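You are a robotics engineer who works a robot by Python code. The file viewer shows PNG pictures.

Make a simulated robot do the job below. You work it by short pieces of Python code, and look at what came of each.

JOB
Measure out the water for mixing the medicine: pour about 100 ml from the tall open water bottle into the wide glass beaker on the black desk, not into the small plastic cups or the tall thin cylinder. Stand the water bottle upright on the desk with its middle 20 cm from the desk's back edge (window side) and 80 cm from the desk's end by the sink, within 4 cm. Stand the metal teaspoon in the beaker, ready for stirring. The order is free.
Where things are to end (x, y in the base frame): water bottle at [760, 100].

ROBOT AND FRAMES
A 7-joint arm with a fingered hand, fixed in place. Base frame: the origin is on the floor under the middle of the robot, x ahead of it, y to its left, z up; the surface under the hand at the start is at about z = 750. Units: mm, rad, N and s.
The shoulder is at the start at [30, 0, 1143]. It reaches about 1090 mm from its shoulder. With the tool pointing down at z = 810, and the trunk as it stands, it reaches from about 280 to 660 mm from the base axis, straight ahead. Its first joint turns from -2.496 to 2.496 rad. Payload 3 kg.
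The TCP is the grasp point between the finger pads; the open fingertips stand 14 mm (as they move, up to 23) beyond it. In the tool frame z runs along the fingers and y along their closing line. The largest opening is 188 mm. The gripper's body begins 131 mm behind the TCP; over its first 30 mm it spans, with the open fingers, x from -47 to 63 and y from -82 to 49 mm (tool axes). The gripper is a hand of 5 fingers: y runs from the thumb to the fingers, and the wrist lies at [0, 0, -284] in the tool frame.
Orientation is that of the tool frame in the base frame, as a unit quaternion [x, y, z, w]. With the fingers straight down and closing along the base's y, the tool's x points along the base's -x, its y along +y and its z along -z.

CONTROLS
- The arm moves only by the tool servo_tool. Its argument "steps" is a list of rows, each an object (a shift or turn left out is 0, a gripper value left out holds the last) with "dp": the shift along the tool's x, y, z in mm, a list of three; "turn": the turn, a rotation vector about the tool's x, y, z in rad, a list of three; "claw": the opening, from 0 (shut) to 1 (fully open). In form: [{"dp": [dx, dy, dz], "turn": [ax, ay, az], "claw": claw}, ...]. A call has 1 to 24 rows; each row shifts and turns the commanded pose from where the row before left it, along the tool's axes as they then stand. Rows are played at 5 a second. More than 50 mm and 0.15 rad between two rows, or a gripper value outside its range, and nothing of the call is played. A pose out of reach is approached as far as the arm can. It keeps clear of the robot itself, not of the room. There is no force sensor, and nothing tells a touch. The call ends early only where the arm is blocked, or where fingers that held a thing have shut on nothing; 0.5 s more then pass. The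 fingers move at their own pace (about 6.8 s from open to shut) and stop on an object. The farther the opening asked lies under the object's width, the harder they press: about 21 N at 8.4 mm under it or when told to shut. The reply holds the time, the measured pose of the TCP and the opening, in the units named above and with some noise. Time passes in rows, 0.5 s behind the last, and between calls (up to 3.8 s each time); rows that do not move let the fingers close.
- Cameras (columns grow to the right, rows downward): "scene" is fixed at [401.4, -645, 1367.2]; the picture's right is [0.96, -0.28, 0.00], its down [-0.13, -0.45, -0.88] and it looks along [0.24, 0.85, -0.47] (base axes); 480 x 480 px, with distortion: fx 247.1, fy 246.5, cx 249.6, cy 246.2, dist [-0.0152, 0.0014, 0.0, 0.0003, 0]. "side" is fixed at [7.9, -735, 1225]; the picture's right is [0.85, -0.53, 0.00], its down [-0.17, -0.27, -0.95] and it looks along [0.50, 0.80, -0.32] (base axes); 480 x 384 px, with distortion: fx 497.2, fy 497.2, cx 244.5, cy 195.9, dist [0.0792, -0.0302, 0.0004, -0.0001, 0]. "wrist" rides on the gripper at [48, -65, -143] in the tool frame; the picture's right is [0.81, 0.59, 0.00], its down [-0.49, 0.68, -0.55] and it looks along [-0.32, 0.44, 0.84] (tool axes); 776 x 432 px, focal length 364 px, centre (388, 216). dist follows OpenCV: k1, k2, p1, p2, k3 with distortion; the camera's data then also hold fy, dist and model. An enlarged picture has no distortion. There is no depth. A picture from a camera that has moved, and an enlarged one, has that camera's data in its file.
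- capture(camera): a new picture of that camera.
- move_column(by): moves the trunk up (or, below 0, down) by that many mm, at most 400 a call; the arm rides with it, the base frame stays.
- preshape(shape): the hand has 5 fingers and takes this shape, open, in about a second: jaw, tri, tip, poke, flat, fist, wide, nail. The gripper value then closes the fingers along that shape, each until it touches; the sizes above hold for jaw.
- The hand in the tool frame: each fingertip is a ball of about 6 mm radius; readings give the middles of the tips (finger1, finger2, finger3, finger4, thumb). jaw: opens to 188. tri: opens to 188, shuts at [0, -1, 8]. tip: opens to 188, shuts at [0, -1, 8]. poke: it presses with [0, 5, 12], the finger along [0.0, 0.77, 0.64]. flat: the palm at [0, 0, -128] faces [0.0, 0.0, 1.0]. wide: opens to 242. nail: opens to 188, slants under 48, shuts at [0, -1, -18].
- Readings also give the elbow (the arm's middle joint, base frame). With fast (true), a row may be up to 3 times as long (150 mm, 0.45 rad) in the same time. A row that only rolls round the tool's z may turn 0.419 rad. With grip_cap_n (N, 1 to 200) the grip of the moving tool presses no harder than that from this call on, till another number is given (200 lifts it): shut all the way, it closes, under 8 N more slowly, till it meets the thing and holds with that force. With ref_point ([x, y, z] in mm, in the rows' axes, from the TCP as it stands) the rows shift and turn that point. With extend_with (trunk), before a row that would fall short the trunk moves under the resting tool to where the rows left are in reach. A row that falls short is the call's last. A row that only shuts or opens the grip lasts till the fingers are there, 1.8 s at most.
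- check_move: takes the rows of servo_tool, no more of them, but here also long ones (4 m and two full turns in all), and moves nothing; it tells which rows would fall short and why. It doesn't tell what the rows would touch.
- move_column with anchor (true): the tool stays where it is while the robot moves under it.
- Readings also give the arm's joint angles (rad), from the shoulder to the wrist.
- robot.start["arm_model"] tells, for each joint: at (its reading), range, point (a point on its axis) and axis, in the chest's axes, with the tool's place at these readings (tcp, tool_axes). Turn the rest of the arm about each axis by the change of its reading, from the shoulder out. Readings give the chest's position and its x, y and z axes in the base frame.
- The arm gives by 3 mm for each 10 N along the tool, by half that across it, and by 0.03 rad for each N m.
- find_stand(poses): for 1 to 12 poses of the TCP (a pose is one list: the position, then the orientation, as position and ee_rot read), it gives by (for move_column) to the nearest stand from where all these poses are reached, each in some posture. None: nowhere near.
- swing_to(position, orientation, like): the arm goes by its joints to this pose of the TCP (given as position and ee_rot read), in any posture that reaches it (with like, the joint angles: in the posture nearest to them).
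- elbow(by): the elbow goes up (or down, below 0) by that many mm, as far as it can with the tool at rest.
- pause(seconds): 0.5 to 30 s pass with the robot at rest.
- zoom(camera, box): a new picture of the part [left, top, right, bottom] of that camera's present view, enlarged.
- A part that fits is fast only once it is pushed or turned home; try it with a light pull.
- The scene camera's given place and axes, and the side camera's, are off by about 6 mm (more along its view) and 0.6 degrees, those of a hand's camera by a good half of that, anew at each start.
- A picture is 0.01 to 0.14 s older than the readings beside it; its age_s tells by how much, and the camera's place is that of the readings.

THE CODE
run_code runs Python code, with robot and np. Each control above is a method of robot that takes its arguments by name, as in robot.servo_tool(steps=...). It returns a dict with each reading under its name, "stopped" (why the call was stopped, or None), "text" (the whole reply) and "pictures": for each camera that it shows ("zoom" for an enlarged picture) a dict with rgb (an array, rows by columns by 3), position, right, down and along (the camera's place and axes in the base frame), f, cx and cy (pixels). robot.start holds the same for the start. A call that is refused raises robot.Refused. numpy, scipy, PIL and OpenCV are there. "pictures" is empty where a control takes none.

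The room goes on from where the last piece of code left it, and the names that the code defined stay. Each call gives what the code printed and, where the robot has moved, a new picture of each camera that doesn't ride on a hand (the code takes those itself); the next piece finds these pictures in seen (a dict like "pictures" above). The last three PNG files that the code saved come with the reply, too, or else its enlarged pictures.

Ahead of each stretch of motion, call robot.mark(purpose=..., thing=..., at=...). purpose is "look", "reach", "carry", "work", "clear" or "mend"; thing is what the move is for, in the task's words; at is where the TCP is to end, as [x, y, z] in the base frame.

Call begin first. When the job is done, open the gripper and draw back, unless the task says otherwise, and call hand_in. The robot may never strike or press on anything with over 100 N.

Request:
begin()

```text
The code runs in /workdir/runs/start0.
clock: 0.0
position: [366.9, -296.6, 1148.2]
ee_rot: [0.0, 1.0, 0.001, 0.0]
width: 188.0
shape: jaw
fingertips: [[95.5, -30.9, 7.6], [59.3, 81.4, 6.8], [-58.7, 80.4, 7.3], [-94.8, -30.8, 8.3], [-0.6, -100.0, 8.1]]
joint angles: [0.536, 0.15, 0.169, 0.36, -0.323, 0.415, -2.154]
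elbow: [219.4, -196.6, 1566.6]
trunk travel left (down, up): [-252.0, 238.0]
chest position: [0.6, 0.4, 1228.5]
chest axes: [[1.0, 0.0, 0.0], [0.0, 1.0, 0.0], [0.0, 0.0, 1.0]]
at 0 s; pictures: scene, side
```

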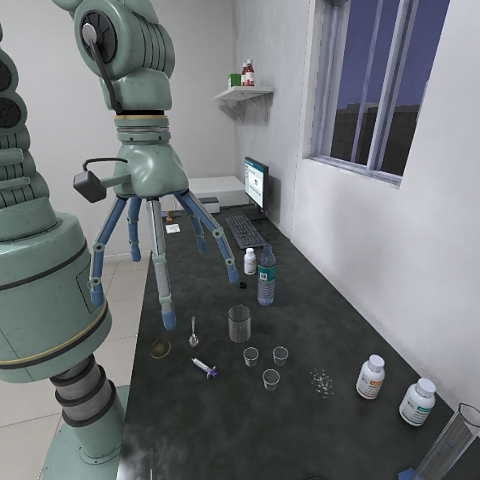

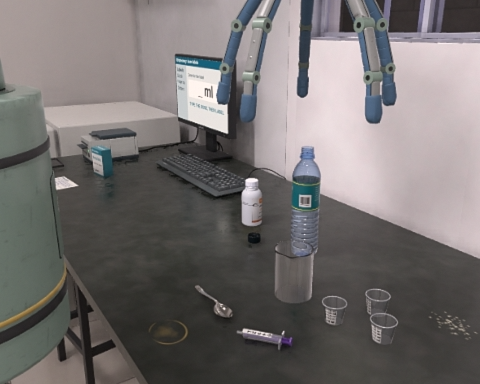

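```python
import pprint
s=robot.start
for k,v in s.items():
    if k!='pictures': 
        print(k); pprint.pprint(v)
for c,p in s['pictures'].items():
    print(c,{k:(v if k!='rgb' else v.shape) for k,v in p.items()})
z1=robot.zoom(camera='side',box=[170,130,410,370])
z2=robot.zoom(camera='scene',box=[170,230,330,400])
w=robot.capture(camera='wrist')
from PIL import Image
Image.fromarray(z1['pictures']['zoom']['rgb']).save('a.png')
Image.fromarray(z2['pictures']['zoom']['rgb']).save('b.png')
Image.fromarray(w['pictures']['wrist']['rgb']).save('c.png')
for r in (z1,z2,w):
  for c,p in r['pictures'].items():
    print(c,{k:(v if k!='rgb' else v.shape) for k,v in p.items()})
```

```text
stopped
None
text
('clock: 0.0\n'
 'position: [366.9, -296.6, 1148.2]\n'
 'ee_rot: [0.0, 1.0, 0.001, 0.0]\n'
 'width: 188.0\n'
 'shape: jaw\n'
 'fingertips: [[95.5, -30.9, 7.6], [59.3, 81.4, 6.8], [-58.7, 80.4, 7.3], '
 '[-94.8, -30.8, 8.3], [-0.6, -100.0, 8.1]]\n'
 'joint angles: [0.536, 0.15, 0.169, 0.36, -0.323, 0.415, -2.154]\n'
 'elbow: [219.4, -196.6, 1566.6]\n'
 'trunk travel left (down, up): [-252.0, 238.0]\n'
 'chest position: [0.6, 0.4, 1228.5]\n'
 'chest axes: [[1.0, 0.0, 0.0], [0.0, 1.0, 0.0], [0.0, 0.0, 1.0]]')
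clock
0.0
position
[366.9, -296.6, 1148.2]
ee_rot
[0.0, 1.0, 0.001, 0.0]
width
188.0
shape
'jaw'
fingertips
[[95.5, -30.9, 7.6],
 [59.3, 81.4, 6.8],
 [-58.7, 80.4, 7.3],
 [-94.8, -30.8, 8.3],
 [-0.6, -100.0, 8.1]]
joint angles
[0.536, 0.15, 0.169, 0.36, -0.323, 0.415, -2.154]
elbow
[219.4, -196.6, 1566.6]
trunk travel left (down, up)
[-252.0, 238.0]
chest position
[0.6, 0.4, 1228.5]
chest axes
[[1.0, 0.0, 0.0], [0.0, 1.0, 0.0], [0.0, 0.0, 1.0]]
arm_model
{'at': [0.53599, 0.15097, 0.17, 0.35954, -0.32236, 0.41452, -2.15321],
 'axis': [[0.0, 0.0, -1.0],
          [1.5321, 2.5793, 0.0],
          [1.5463, -0.9185, -0.8748],
          [2.4276, 2.944, 1.1999],
          [0.7907, -0.521, -0.3215],
          [1.6505, 2.5051, -0.0001],
          [-0.0003, 0.0001, -1.0]],
 'point': [[30.0, 0.0, -85.0],
           [53.3, -13.9, 117.8],
           [93.3, -49.6, 226.0],
           [217.3, -197.5, 338.3],
           [265.2, -229.1, 318.8],
           [367.5, -296.5, 204.2],
           [367.4, -296.5, 144.2]],
 'range': [[-2.46091, 2.46091],
           [-0.41888, 0.64577],
           [-0.62832, 0.62832],
           [-0.29671, 0.64577],
           [-2.86234, 2.86234],
           [-0.68068, 0.68068],
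           [-3.00197, 3.00197]],
 'slides': [False, False, False, False, False, False, False],
 'tcp': [367.4, -296.4, -79.6],
 'tool_axes': [[-1.0, 0.0002, 0.0003],
               [0.0002, 1.0, 0.0001],
               [-0.0003, 0.0001, -1.0]]}
scene {'position': array([ 401.4, -645. , 1367.2]), 'right': array([ 0.961 , -0.2765,  0.    ]), 'down': array([-0.1303, -0.4529, -0.882 ]), 'along': array([ 0.2439,  0.8476, -0.4713]), 'f': 247.1, 'cx': 249.6, 'cy': 246.2, 'fy': 246.5, 'dist': array([-0.0152,  0.0014,  0.    ,  0.0003,  0.    ]), 'model': 'radial', 'age_s': 0.079, 'rgb': (480, 480, 3)}
wrist {'position': array([ 319.9, -361. , 1291.8]), 'right': array([-8.086e-01,  5.883e-01, -3.000e-04]), 'down': array([0.4929, 0.6777, 0.5457]), 'along': array([ 0.3213,  0.4412, -0.838 ]), 'f': 364.4, 'cx': 388.0, 'cy': 216.0, 'age_s': 0.035, 'rgb': (432, 776, 3)}
side {'position': array([   7.9, -735. , 1225. ]), 'right': array([ 0.8491, -0.5282,  0.    ]), 'down': array([-0.1686, -0.271 , -0.9477]), 'along': array([ 0.5006,  0.8047, -0.3191]), 'f': 497.2, 'cx': 244.5, 'cy': 195.9, 'fy': 497.2, 'dist': array([ 0.0792, -0.0302,  0.0004, -0.0001,  0.    ]), 'model': 'radial', 'age_s': 0.092, 'rgb': (384, 480, 3)}
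zoom {'position': array([   7.9, -735. , 1225. ]), 'right': array([ 0.8491, -0.5282,  0.    ]), 'down': array([-0.1686, -0.271 , -0.9477]), 'along': array([ 0.5006,  0.8047, -0.3191]), 'f': 801.6, 'cx': 167.6, 'cy': 106.0, 'age_s': 0.092, 'rgb': (384, 480, 3)}
zoom {'position': array([ 401.4, -645. , 1367.2]), 'right': array([ 0.961 , -0.2765,  0.    ]), 'down': array([-0.1303, -0.4529, -0.882 ]), 'along': array([ 0.2439,  0.8476, -0.4713]), 'f': 691.3, 'cx': 238.9, 'cy': 45.3, 'age_s': 0.079, 'rgb': (480, 480, 3)}
wrist {'position': array([ 319.9, -361. , 1291.8]), 'right': array([-8.086e-01,  5.883e-01, -3.000e-04]), 'down': array([0.4929, 0.6777, 0.5457]), 'along': array([ 0.3213,  0.4412, -0.838 ]), 'f': 364.4, 'cx': 388.0, 'cy': 216.0, 'age_s': 0.035, 'rgb': (432, 776, 3)}
at 0 s; pictures: a.png, b.png, c.png
```

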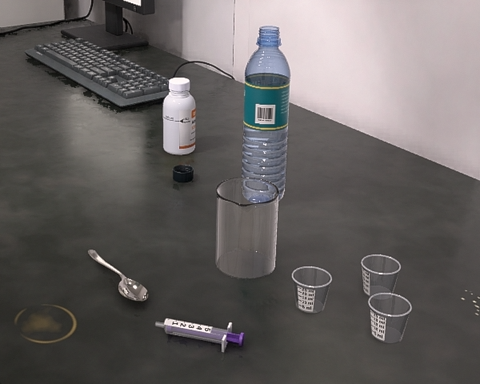

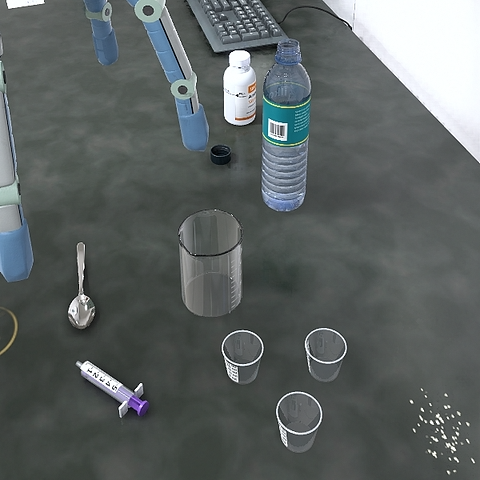

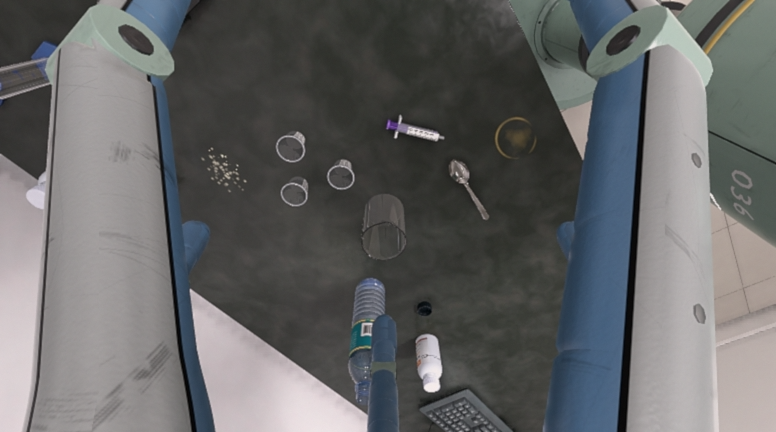

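```python
import cv2
from scipy.spatial.transform import Rotation as R
from PIL import Image, ImageDraw
def ray(p,u,v):
    if 'dist' in p and p['dist'] is not None:
        K=np.array([[p['f'],0,p['cx']],[0,p.get('fy',p['f']),p['cy']],[0,0,1]])
        x,y=cv2.undistortPoints(np.array([[[u,v]]],float),K,np.array(p['dist']))[0,0]
    else:
        x=(u-p['cx'])/p['f']; y=(v-p['cy'])/p.get('fy',p['f'])
    d=np.array(p['along'])+x*np.array(p['right'])+y*np.array(p['down'])
    return np.array(p['position'],float), d/np.linalg.norm(d)
def onz(p,u,v,z):
    o,d=ray(p,u,v); return o+d*(z-o[2])/d[2]
def proj(p,P):
    P=np.atleast_2d(np.array(P,float))-np.array(p['position'])
    X=P@np.array(p['right']);Y=P@np.array(p['down']);Z=P@np.array(p['along'])
    x=X/Z;y=Y/Z
    if 'dist' in p and p['dist'] is not None:
        k1,k2,p1,p2,k3=p['dist']; r2=x*x+y*y; g=1+k1*r2+k2*r2*r2+k3*r2**3
        x,y=x*g+2*p1*x*y+p2*(r2+2*x*x), y*g+p1*(r2+2*y*y)+2*p2*x*y
    return np.c_[p['cx']+p['f']*x,p['cy']+p.get('fy',p['f'])*y]
def tri(obs):
    A=np.zeros((3,3));b=np.zeros(3);rs=[]
    for p,u,v in obs:
        o,d=ray(p,u,v);M=np.eye(3)-np.outer(d,d);A+=M;b+=M@o;rs.append((o,M))
    X=np.linalg.solve(A,b)
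    return X,[round(float(np.linalg.norm(M@(X-o))),1) for o,M in rs]
def zoom(c,box): return robot.zoom(camera=c,box=[float(b) for b in box])['pictures']['zoom']
def cap(c): return robot.capture(camera=c)['pictures'][c]
def save(p,name,s=2,grid=False):
    a=p['rgb'] if isinstance(p,dict) else p
    im=Image.fromarray(a).resize((int(a.shape[1]*s),int(a.shape[0]*s)),Image.LANCZOS)
    im.save(name)
np.set_printoptions(precision=3,suppress=True)
P0=robot.start['pictures']
sb=zoom('side',[230,135,380,265]); cb=zoom('scene',[226,235,306,315]); wb=zoom('wrist',[290,265,450,420])
save(sb,'a.png');save(cb,'b.png');save(wb,'c.png')
for p in (sb,cb,wb): print({k:(v if k!='rgb' else v.shape) for k,v in p.items()})
```

```text
{'position': array([   7.9, -735. , 1225. ]), 'right': array([ 0.849, -0.528,  0.   ]), 'down': array([-0.169, -0.271, -0.948]), 'along': array([ 0.501,  0.805, -0.319]), 'f': 1470.8, 'cx': 62.1, 'cy': 179.9, 'age_s': 0.092, 'rgb': (384, 480, 3)}
{'position': array([ 401.4, -645. , 1367.2]), 'right': array([ 0.961, -0.277,  0.   ]), 'down': array([-0.13 , -0.453, -0.882]), 'along': array([ 0.244,  0.848, -0.471]), 'f': 1476.4, 'cx': 141.6, 'cy': 67.2, 'age_s': 0.079, 'rgb': (480, 480, 3)}
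{'position': array([ 319.9, -361. , 1291.8]), 'right': array([-0.809,  0.588, -0.   ]), 'down': array([0.493, 0.678, 0.546]), 'along': array([ 0.321,  0.441, -0.838]), 'f': 1015.8, 'cx': 438.2, 'cy': -136.6, 'age_s': 0.035, 'rgb': (432, 776, 3)}
at 0 s; pictures: a.png, b.png, c.png
```

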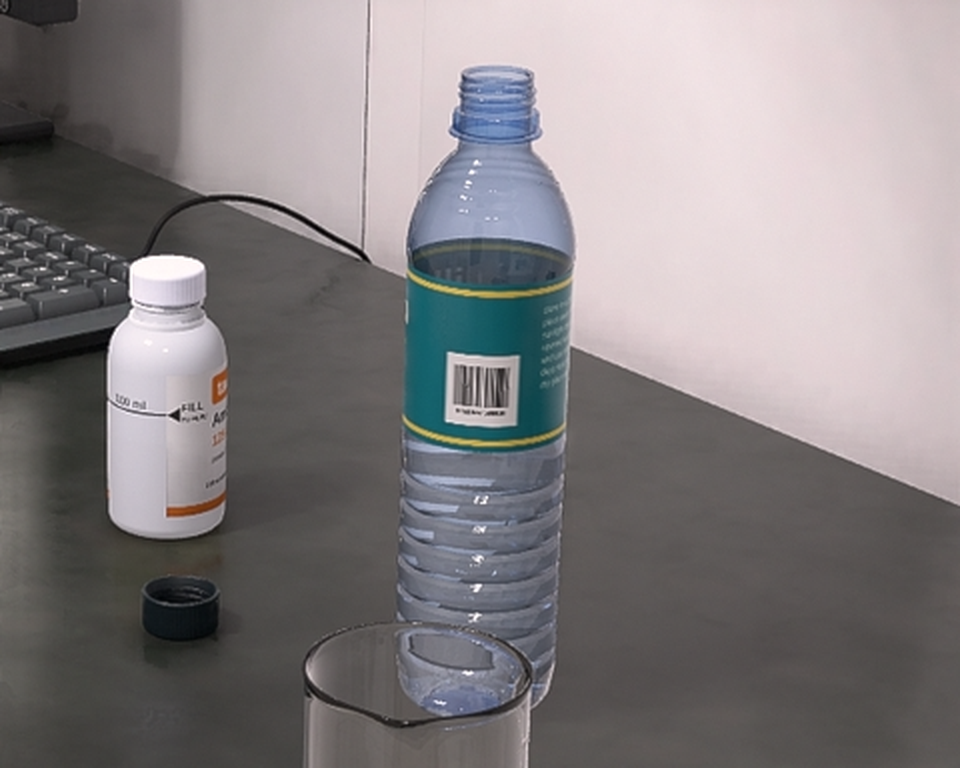

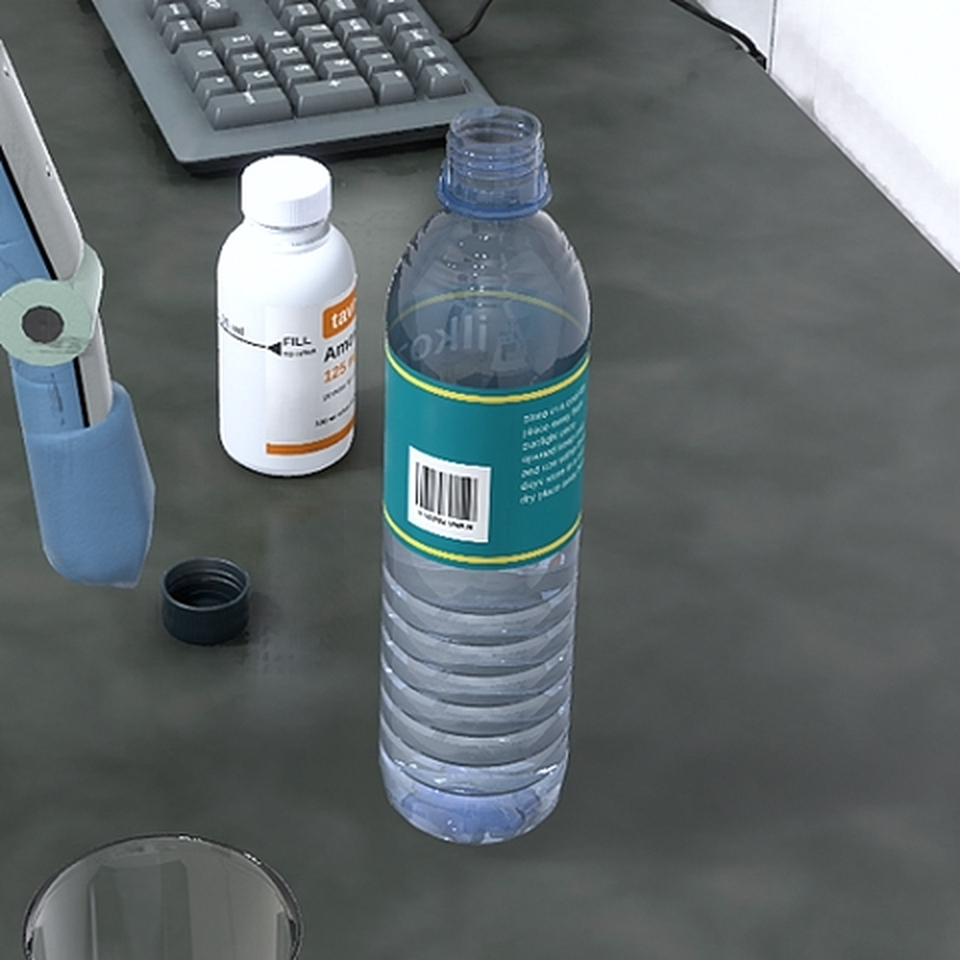

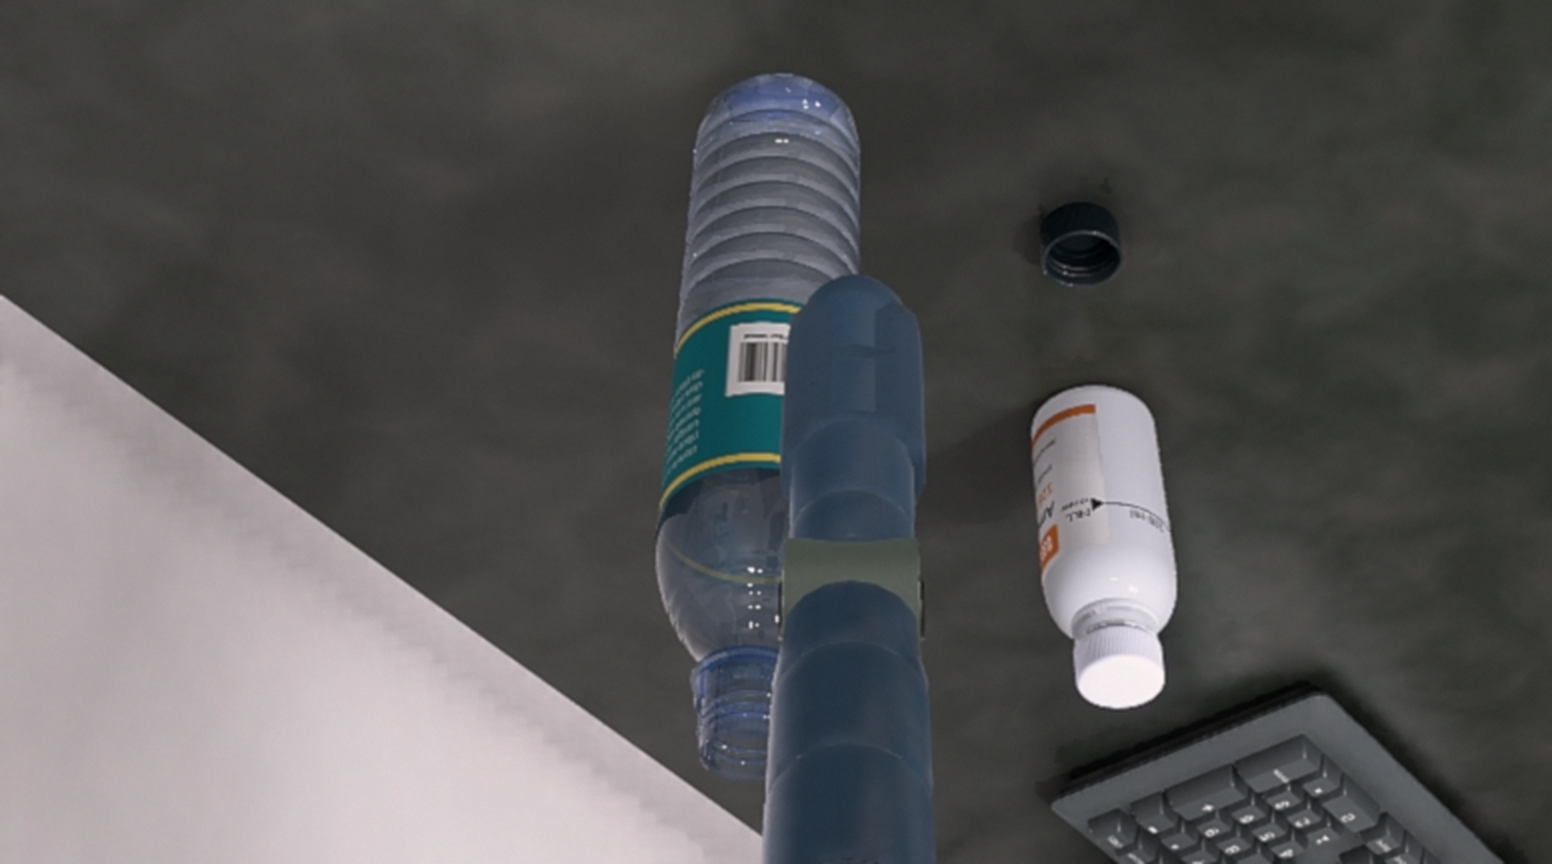

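```python
sk=zoom('side',[245,230,345,310]); ck=zoom('scene',[200,285,280,365]); wk=zoom('wrist',[310,180,460,270])
save(sk,'a.png');save(ck,'b.png');save(wk,'c.png')
```

```text
at 0 s; pictures: a.png, b.png, c.png
```

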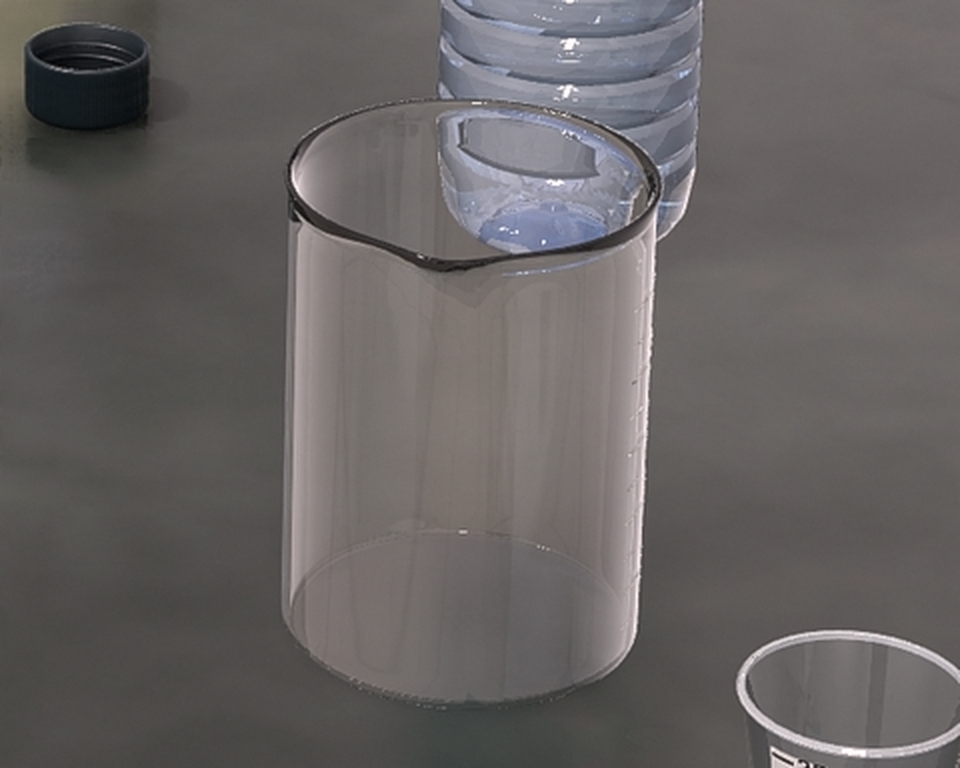

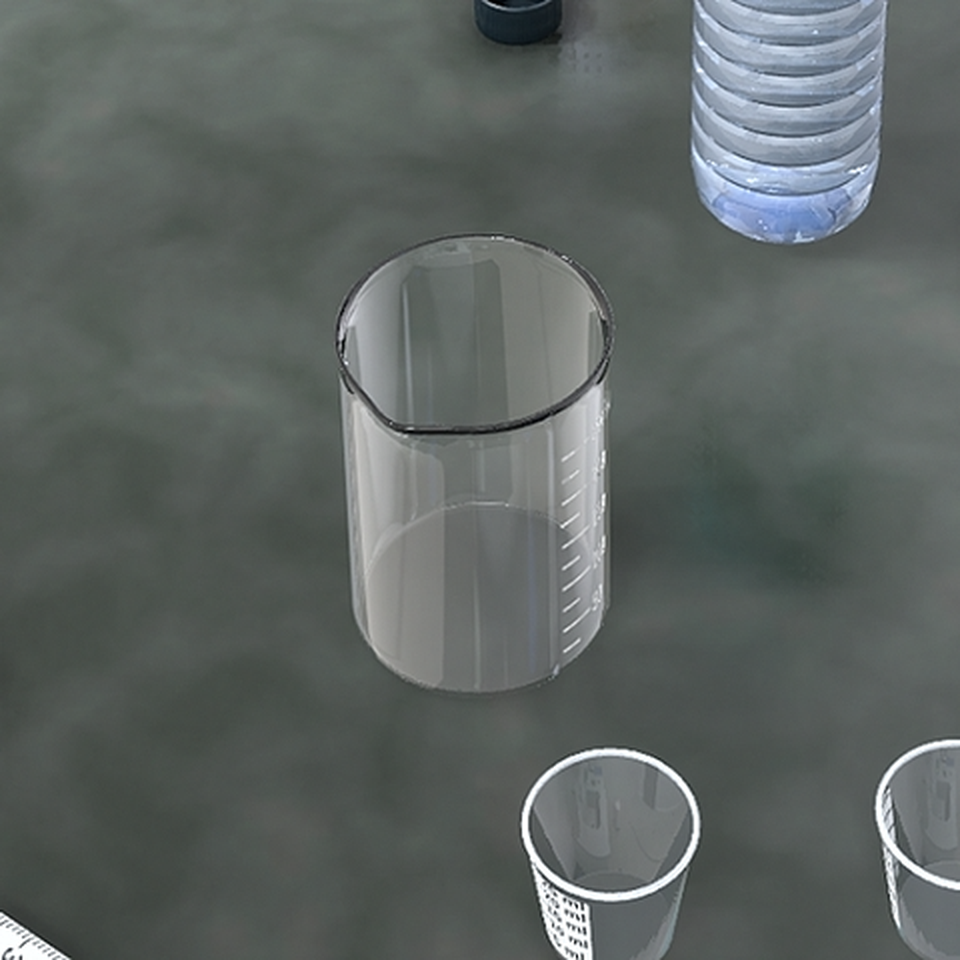

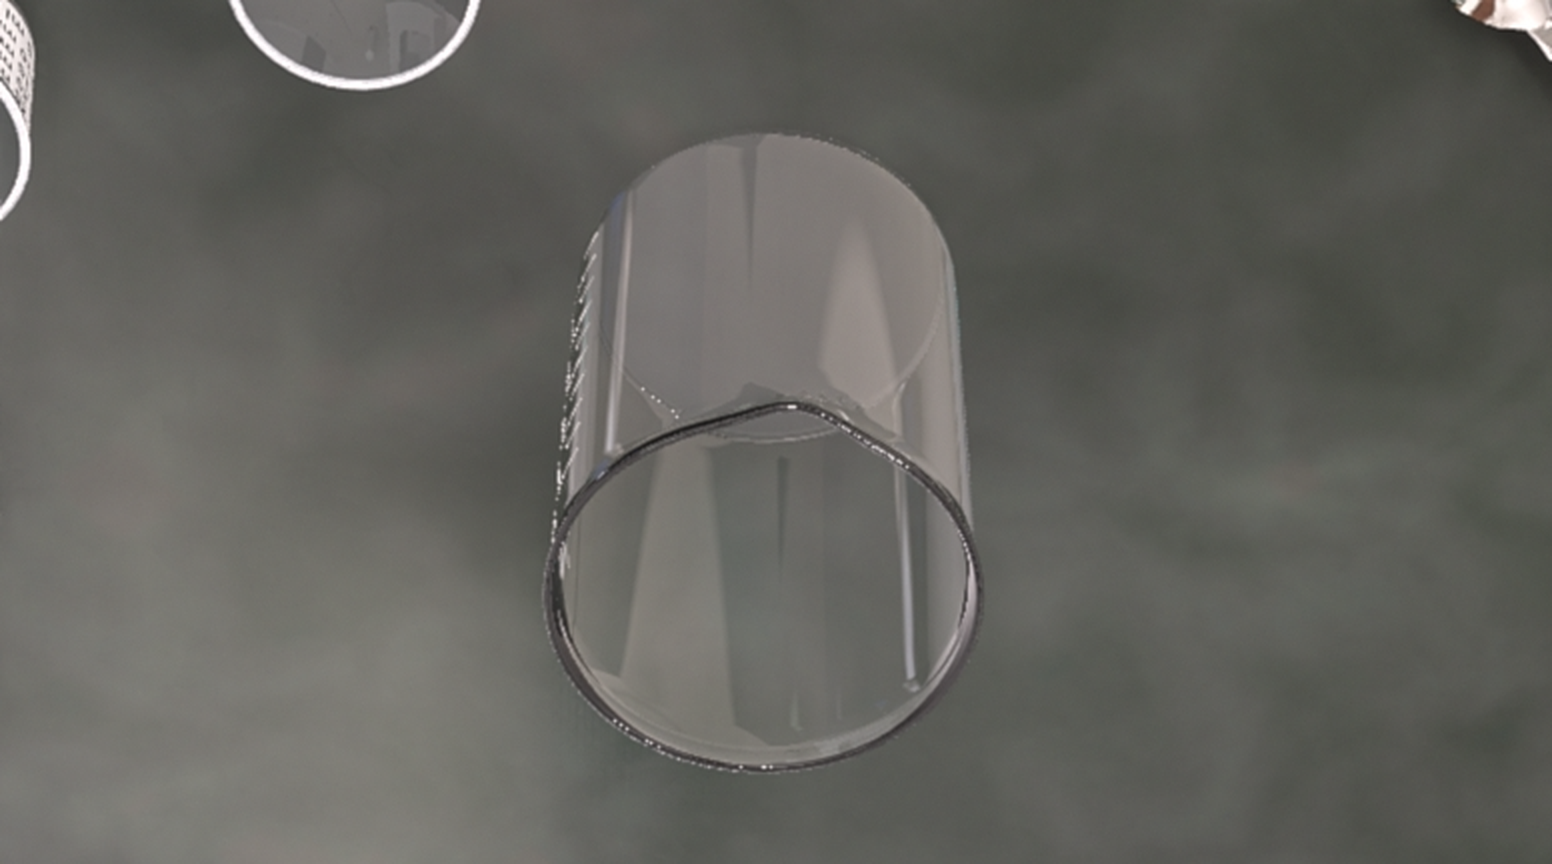

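```python
ss=zoom('side',[180,265,305,365]); cs=zoom('scene',[160,305,240,385]); ws=zoom('wrist',[370,105,550,230])
save(ss,'a.png');save(cs,'b.png');save(ws,'c.png')
```

```text
at 0 s; pictures: a.png, b.png, c.png
```

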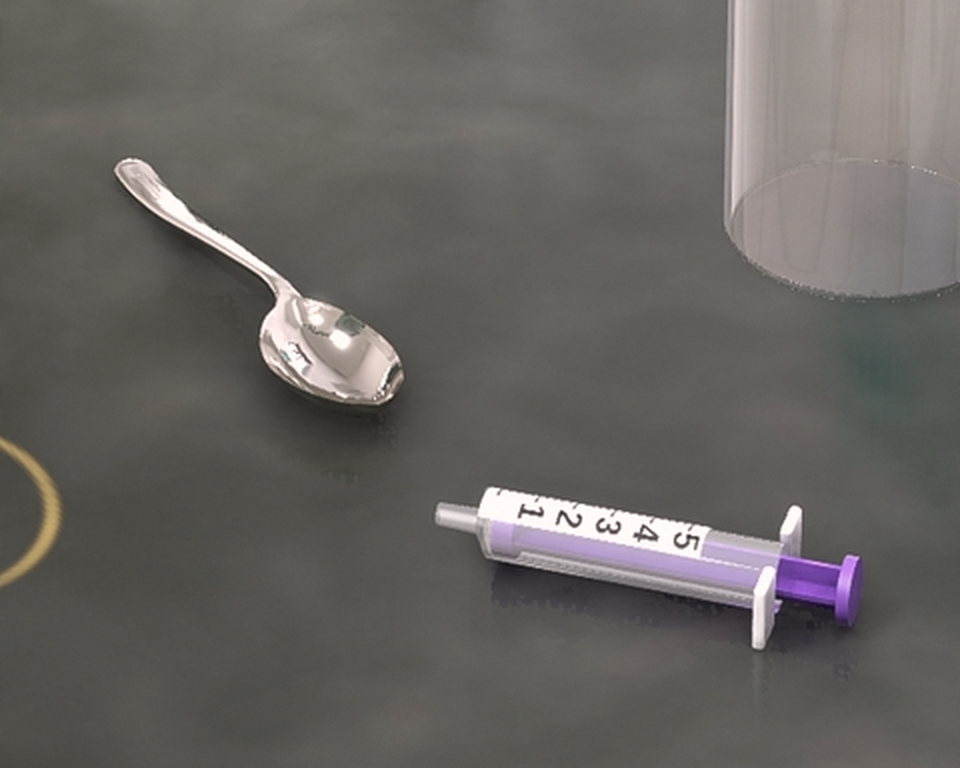

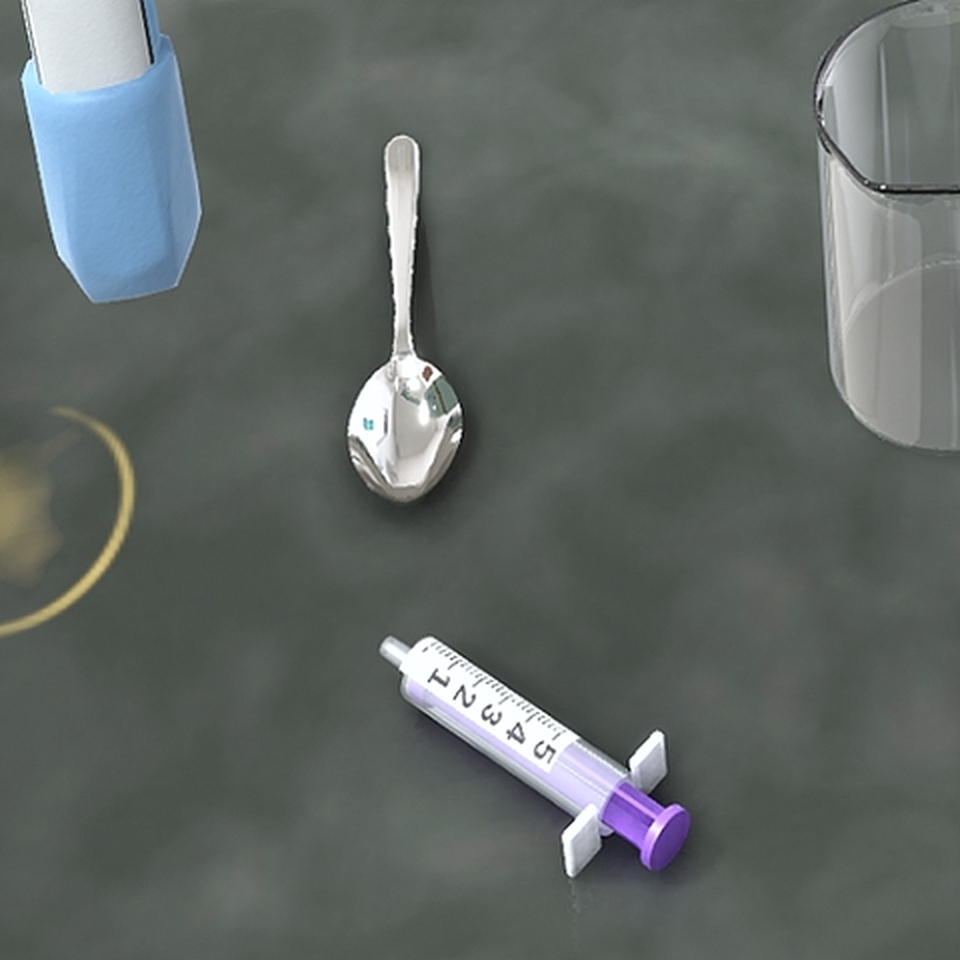

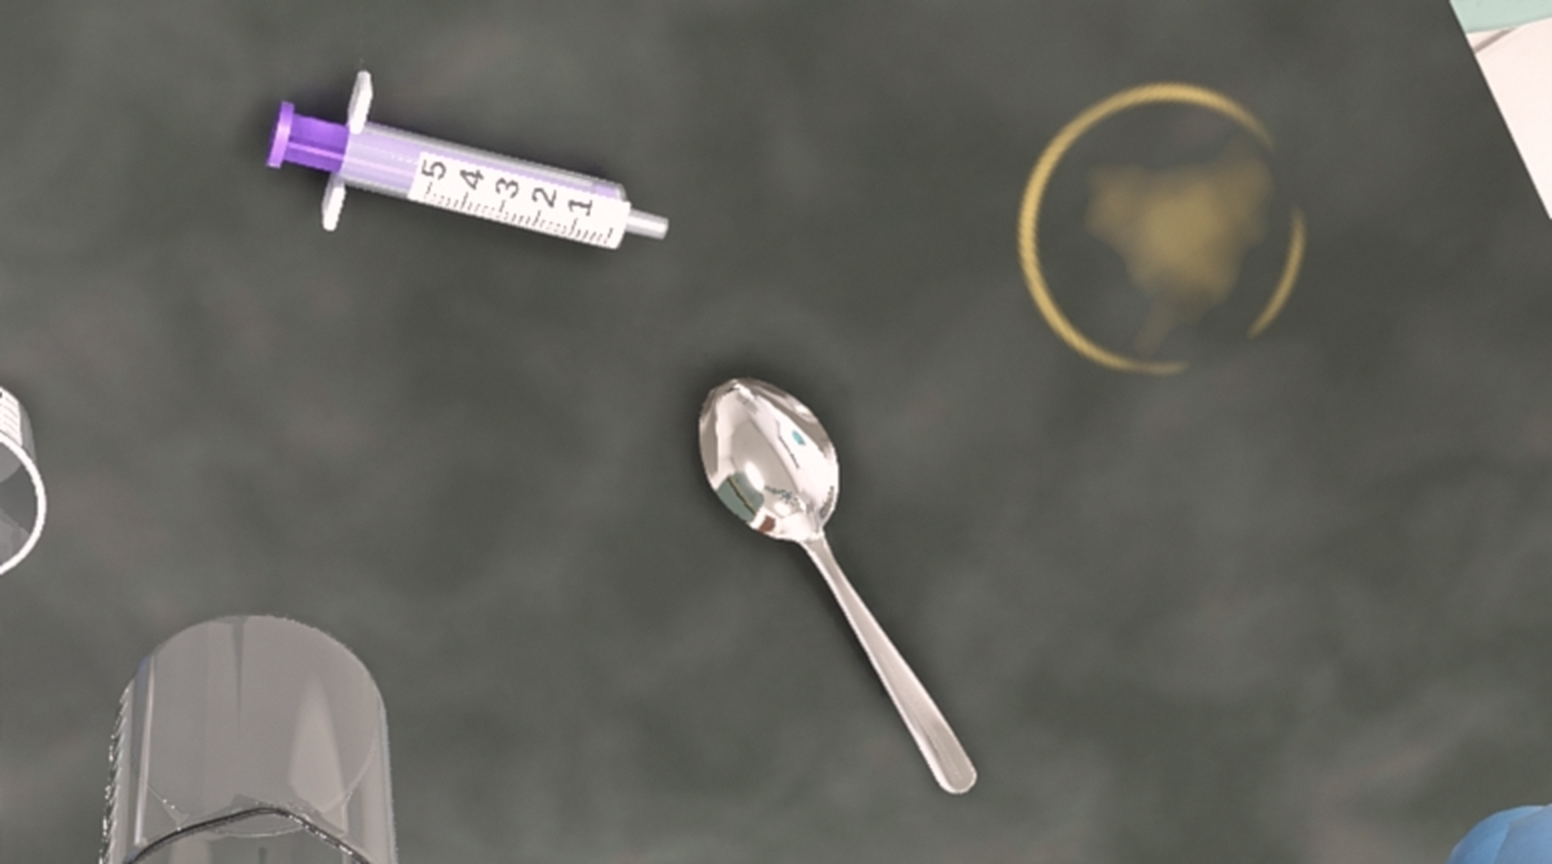

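```python
def h(p,u,v): return (p,u/2,v/2)
L={
'spoon_end':[h(ss,126,159),h(cs,402,136),h(ws,964,792)],
'spoon_tip':[h(ss,388,402),h(cs,403,502),h(ws,735,379)],
'spoon_neck':[h(ss,284,290),h(cs,403,352),h(ws,813,540)],
'syr_tip':[h(ss,437,513),h(cs,385,643),h(ws,667,228)],
'syr_pl':[h(ss,853,590),h(cs,669,840),h(ws,276,134)],
'spout':[h(sk,440,265),h(ck,397,430),h(wk,792,405)],
'cap':[h(sb,180,590),h(cb,205,583),h(wb,1081,256)],
'medtop':[h(sb,168,265),h(cb,286,175),h(wb,1121,682)],
'barcodeTL':[h(sb,448,352),h(cb,409,447)],
'barcodeTR':[h(sb,520,355),h(cb,491,466),h(wb,727,396)],
'barcodeBR':[h(sb,517,425),h(cb,487,543),h(wb,731,324)],
'mouth':[h(sb,497,75),h(cb,496,127)],
'kbd':[h(cb,182,163),h(wb,1320,693)],
}
for k,o in L.items(): print(k,*tri(o), [tri([o[i],o[j]])[0].round(0) for i in range(len(o)) for j in range(i)])
```

```text
spoon_end [387.277  36.913 747.565] [10.0, 8.8, 2.0] [array([386.,  37., 748.]), array([384.,  35., 755.]), array([391.,  55., 721.])]
spoon_tip [ 377.284 -105.518  758.324] [7.2, 8.1, 1.0] [array([ 377., -108.,  760.]), array([ 374., -106.,  765.]), array([380., -91., 731.])]
spoon_neck [381.1   -57.444 759.735] [10.0, 8.6, 2.0] [array([380., -57., 760.]), array([378., -59., 767.]), array([385., -45., 736.])]
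syr_tip [ 369.794 -142.391  753.579] [8.5, 7.5, 1.5] [array([ 369., -142.,  754.]), array([ 367., -143.,  760.]), array([ 372., -135.,  734.])]
syr_pl [ 427.598 -211.835  754.464] [8.6, 7.9, 1.5] [array([ 427., -212.,  755.]), array([ 424., -211.,  761.]), array([ 432., -207.,  736.])]
spout [ 498.706 -114.718  840.69 ] [10.4, 8.7, 2.5] [array([ 498., -113.,  840.]), array([ 493., -117.,  849.]), array([ 506., -108.,  824.])]
cap [598.408 155.881 761.748] [11.4, 9.7, 2.3] [array([598., 158., 761.]), array([590., 148., 773.]), array([610., 174., 740.])]
medtop [656.197 256.306 860.095] [11.5, 10.3, 2.1] [array([656., 258., 859.]), array([646., 245., 871.]), array([669., 276., 842.])]
barcodeTL [629.426  35.345 889.97 ] [9.4, 9.4] [array([629.,  35., 890.])]
barcodeTR [648.822  17.568 891.11 ] [9.8, 8.9, 1.6] [array([649.,  19., 890.]), array([638.,  10., 902.]), array([660.,  28., 876.])]
barcodeBR [647.735  15.785 865.685] [10.0, 9.0, 1.7] [array([648.,  18., 865.]), array([637.,   9., 877.]), array([659.,  26., 850.])]
mouth [658.512  50.701 983.027] [9.4, 9.4] [array([659.,  51., 983.])]
kbd [684.305 499.093 728.573] [5.0, 5.0] [array([684., 499., 729.])]
at 0 s; pictures: none, as the robot has not moved
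```

```python
sh=zoom('side',[205,0,405,160]); ch=zoom('scene',[60,130,270,340]); ch2=zoom('scene',[80,210,250,340])
save(sh,'a.png',3);save(ch,'b.png',2.5);save(ch2,'c.png',3)
Rt0=R.from_quat(s['ee_rot']); T0=np.array(s['position'])
tips0=Rt0.apply(np.array([[95,-31,8],[59,81,8],[-59,81,8],[-95,-31,8],[0,-100,8]]))+T0
print(tips0); print(proj(sh,tips0)*3); print(proj(ch2,tips0)*3)
```

```text
[[ 271.9   -327.584 1140.138]
 [ 307.9   -215.584 1140.362]
 [ 425.9   -215.584 1140.362]
 [ 461.9   -327.584 1140.138]
 [ 366.9   -396.584 1140.   ]]
[[ 352.2    855.783]
 [ 167.121  734.106]
 [ 729.496  685.297]
 [1339.52   747.59 ]
 [1233.671  867.818]]
[[ 159.191  916.46 ]
 [ 471.225  557.108]
 [1022.353  485.316]
 [1278.981  732.801]
 [ 753.462 1094.105]]
at 0 s; pictures: a.png, b.png, c.png
```

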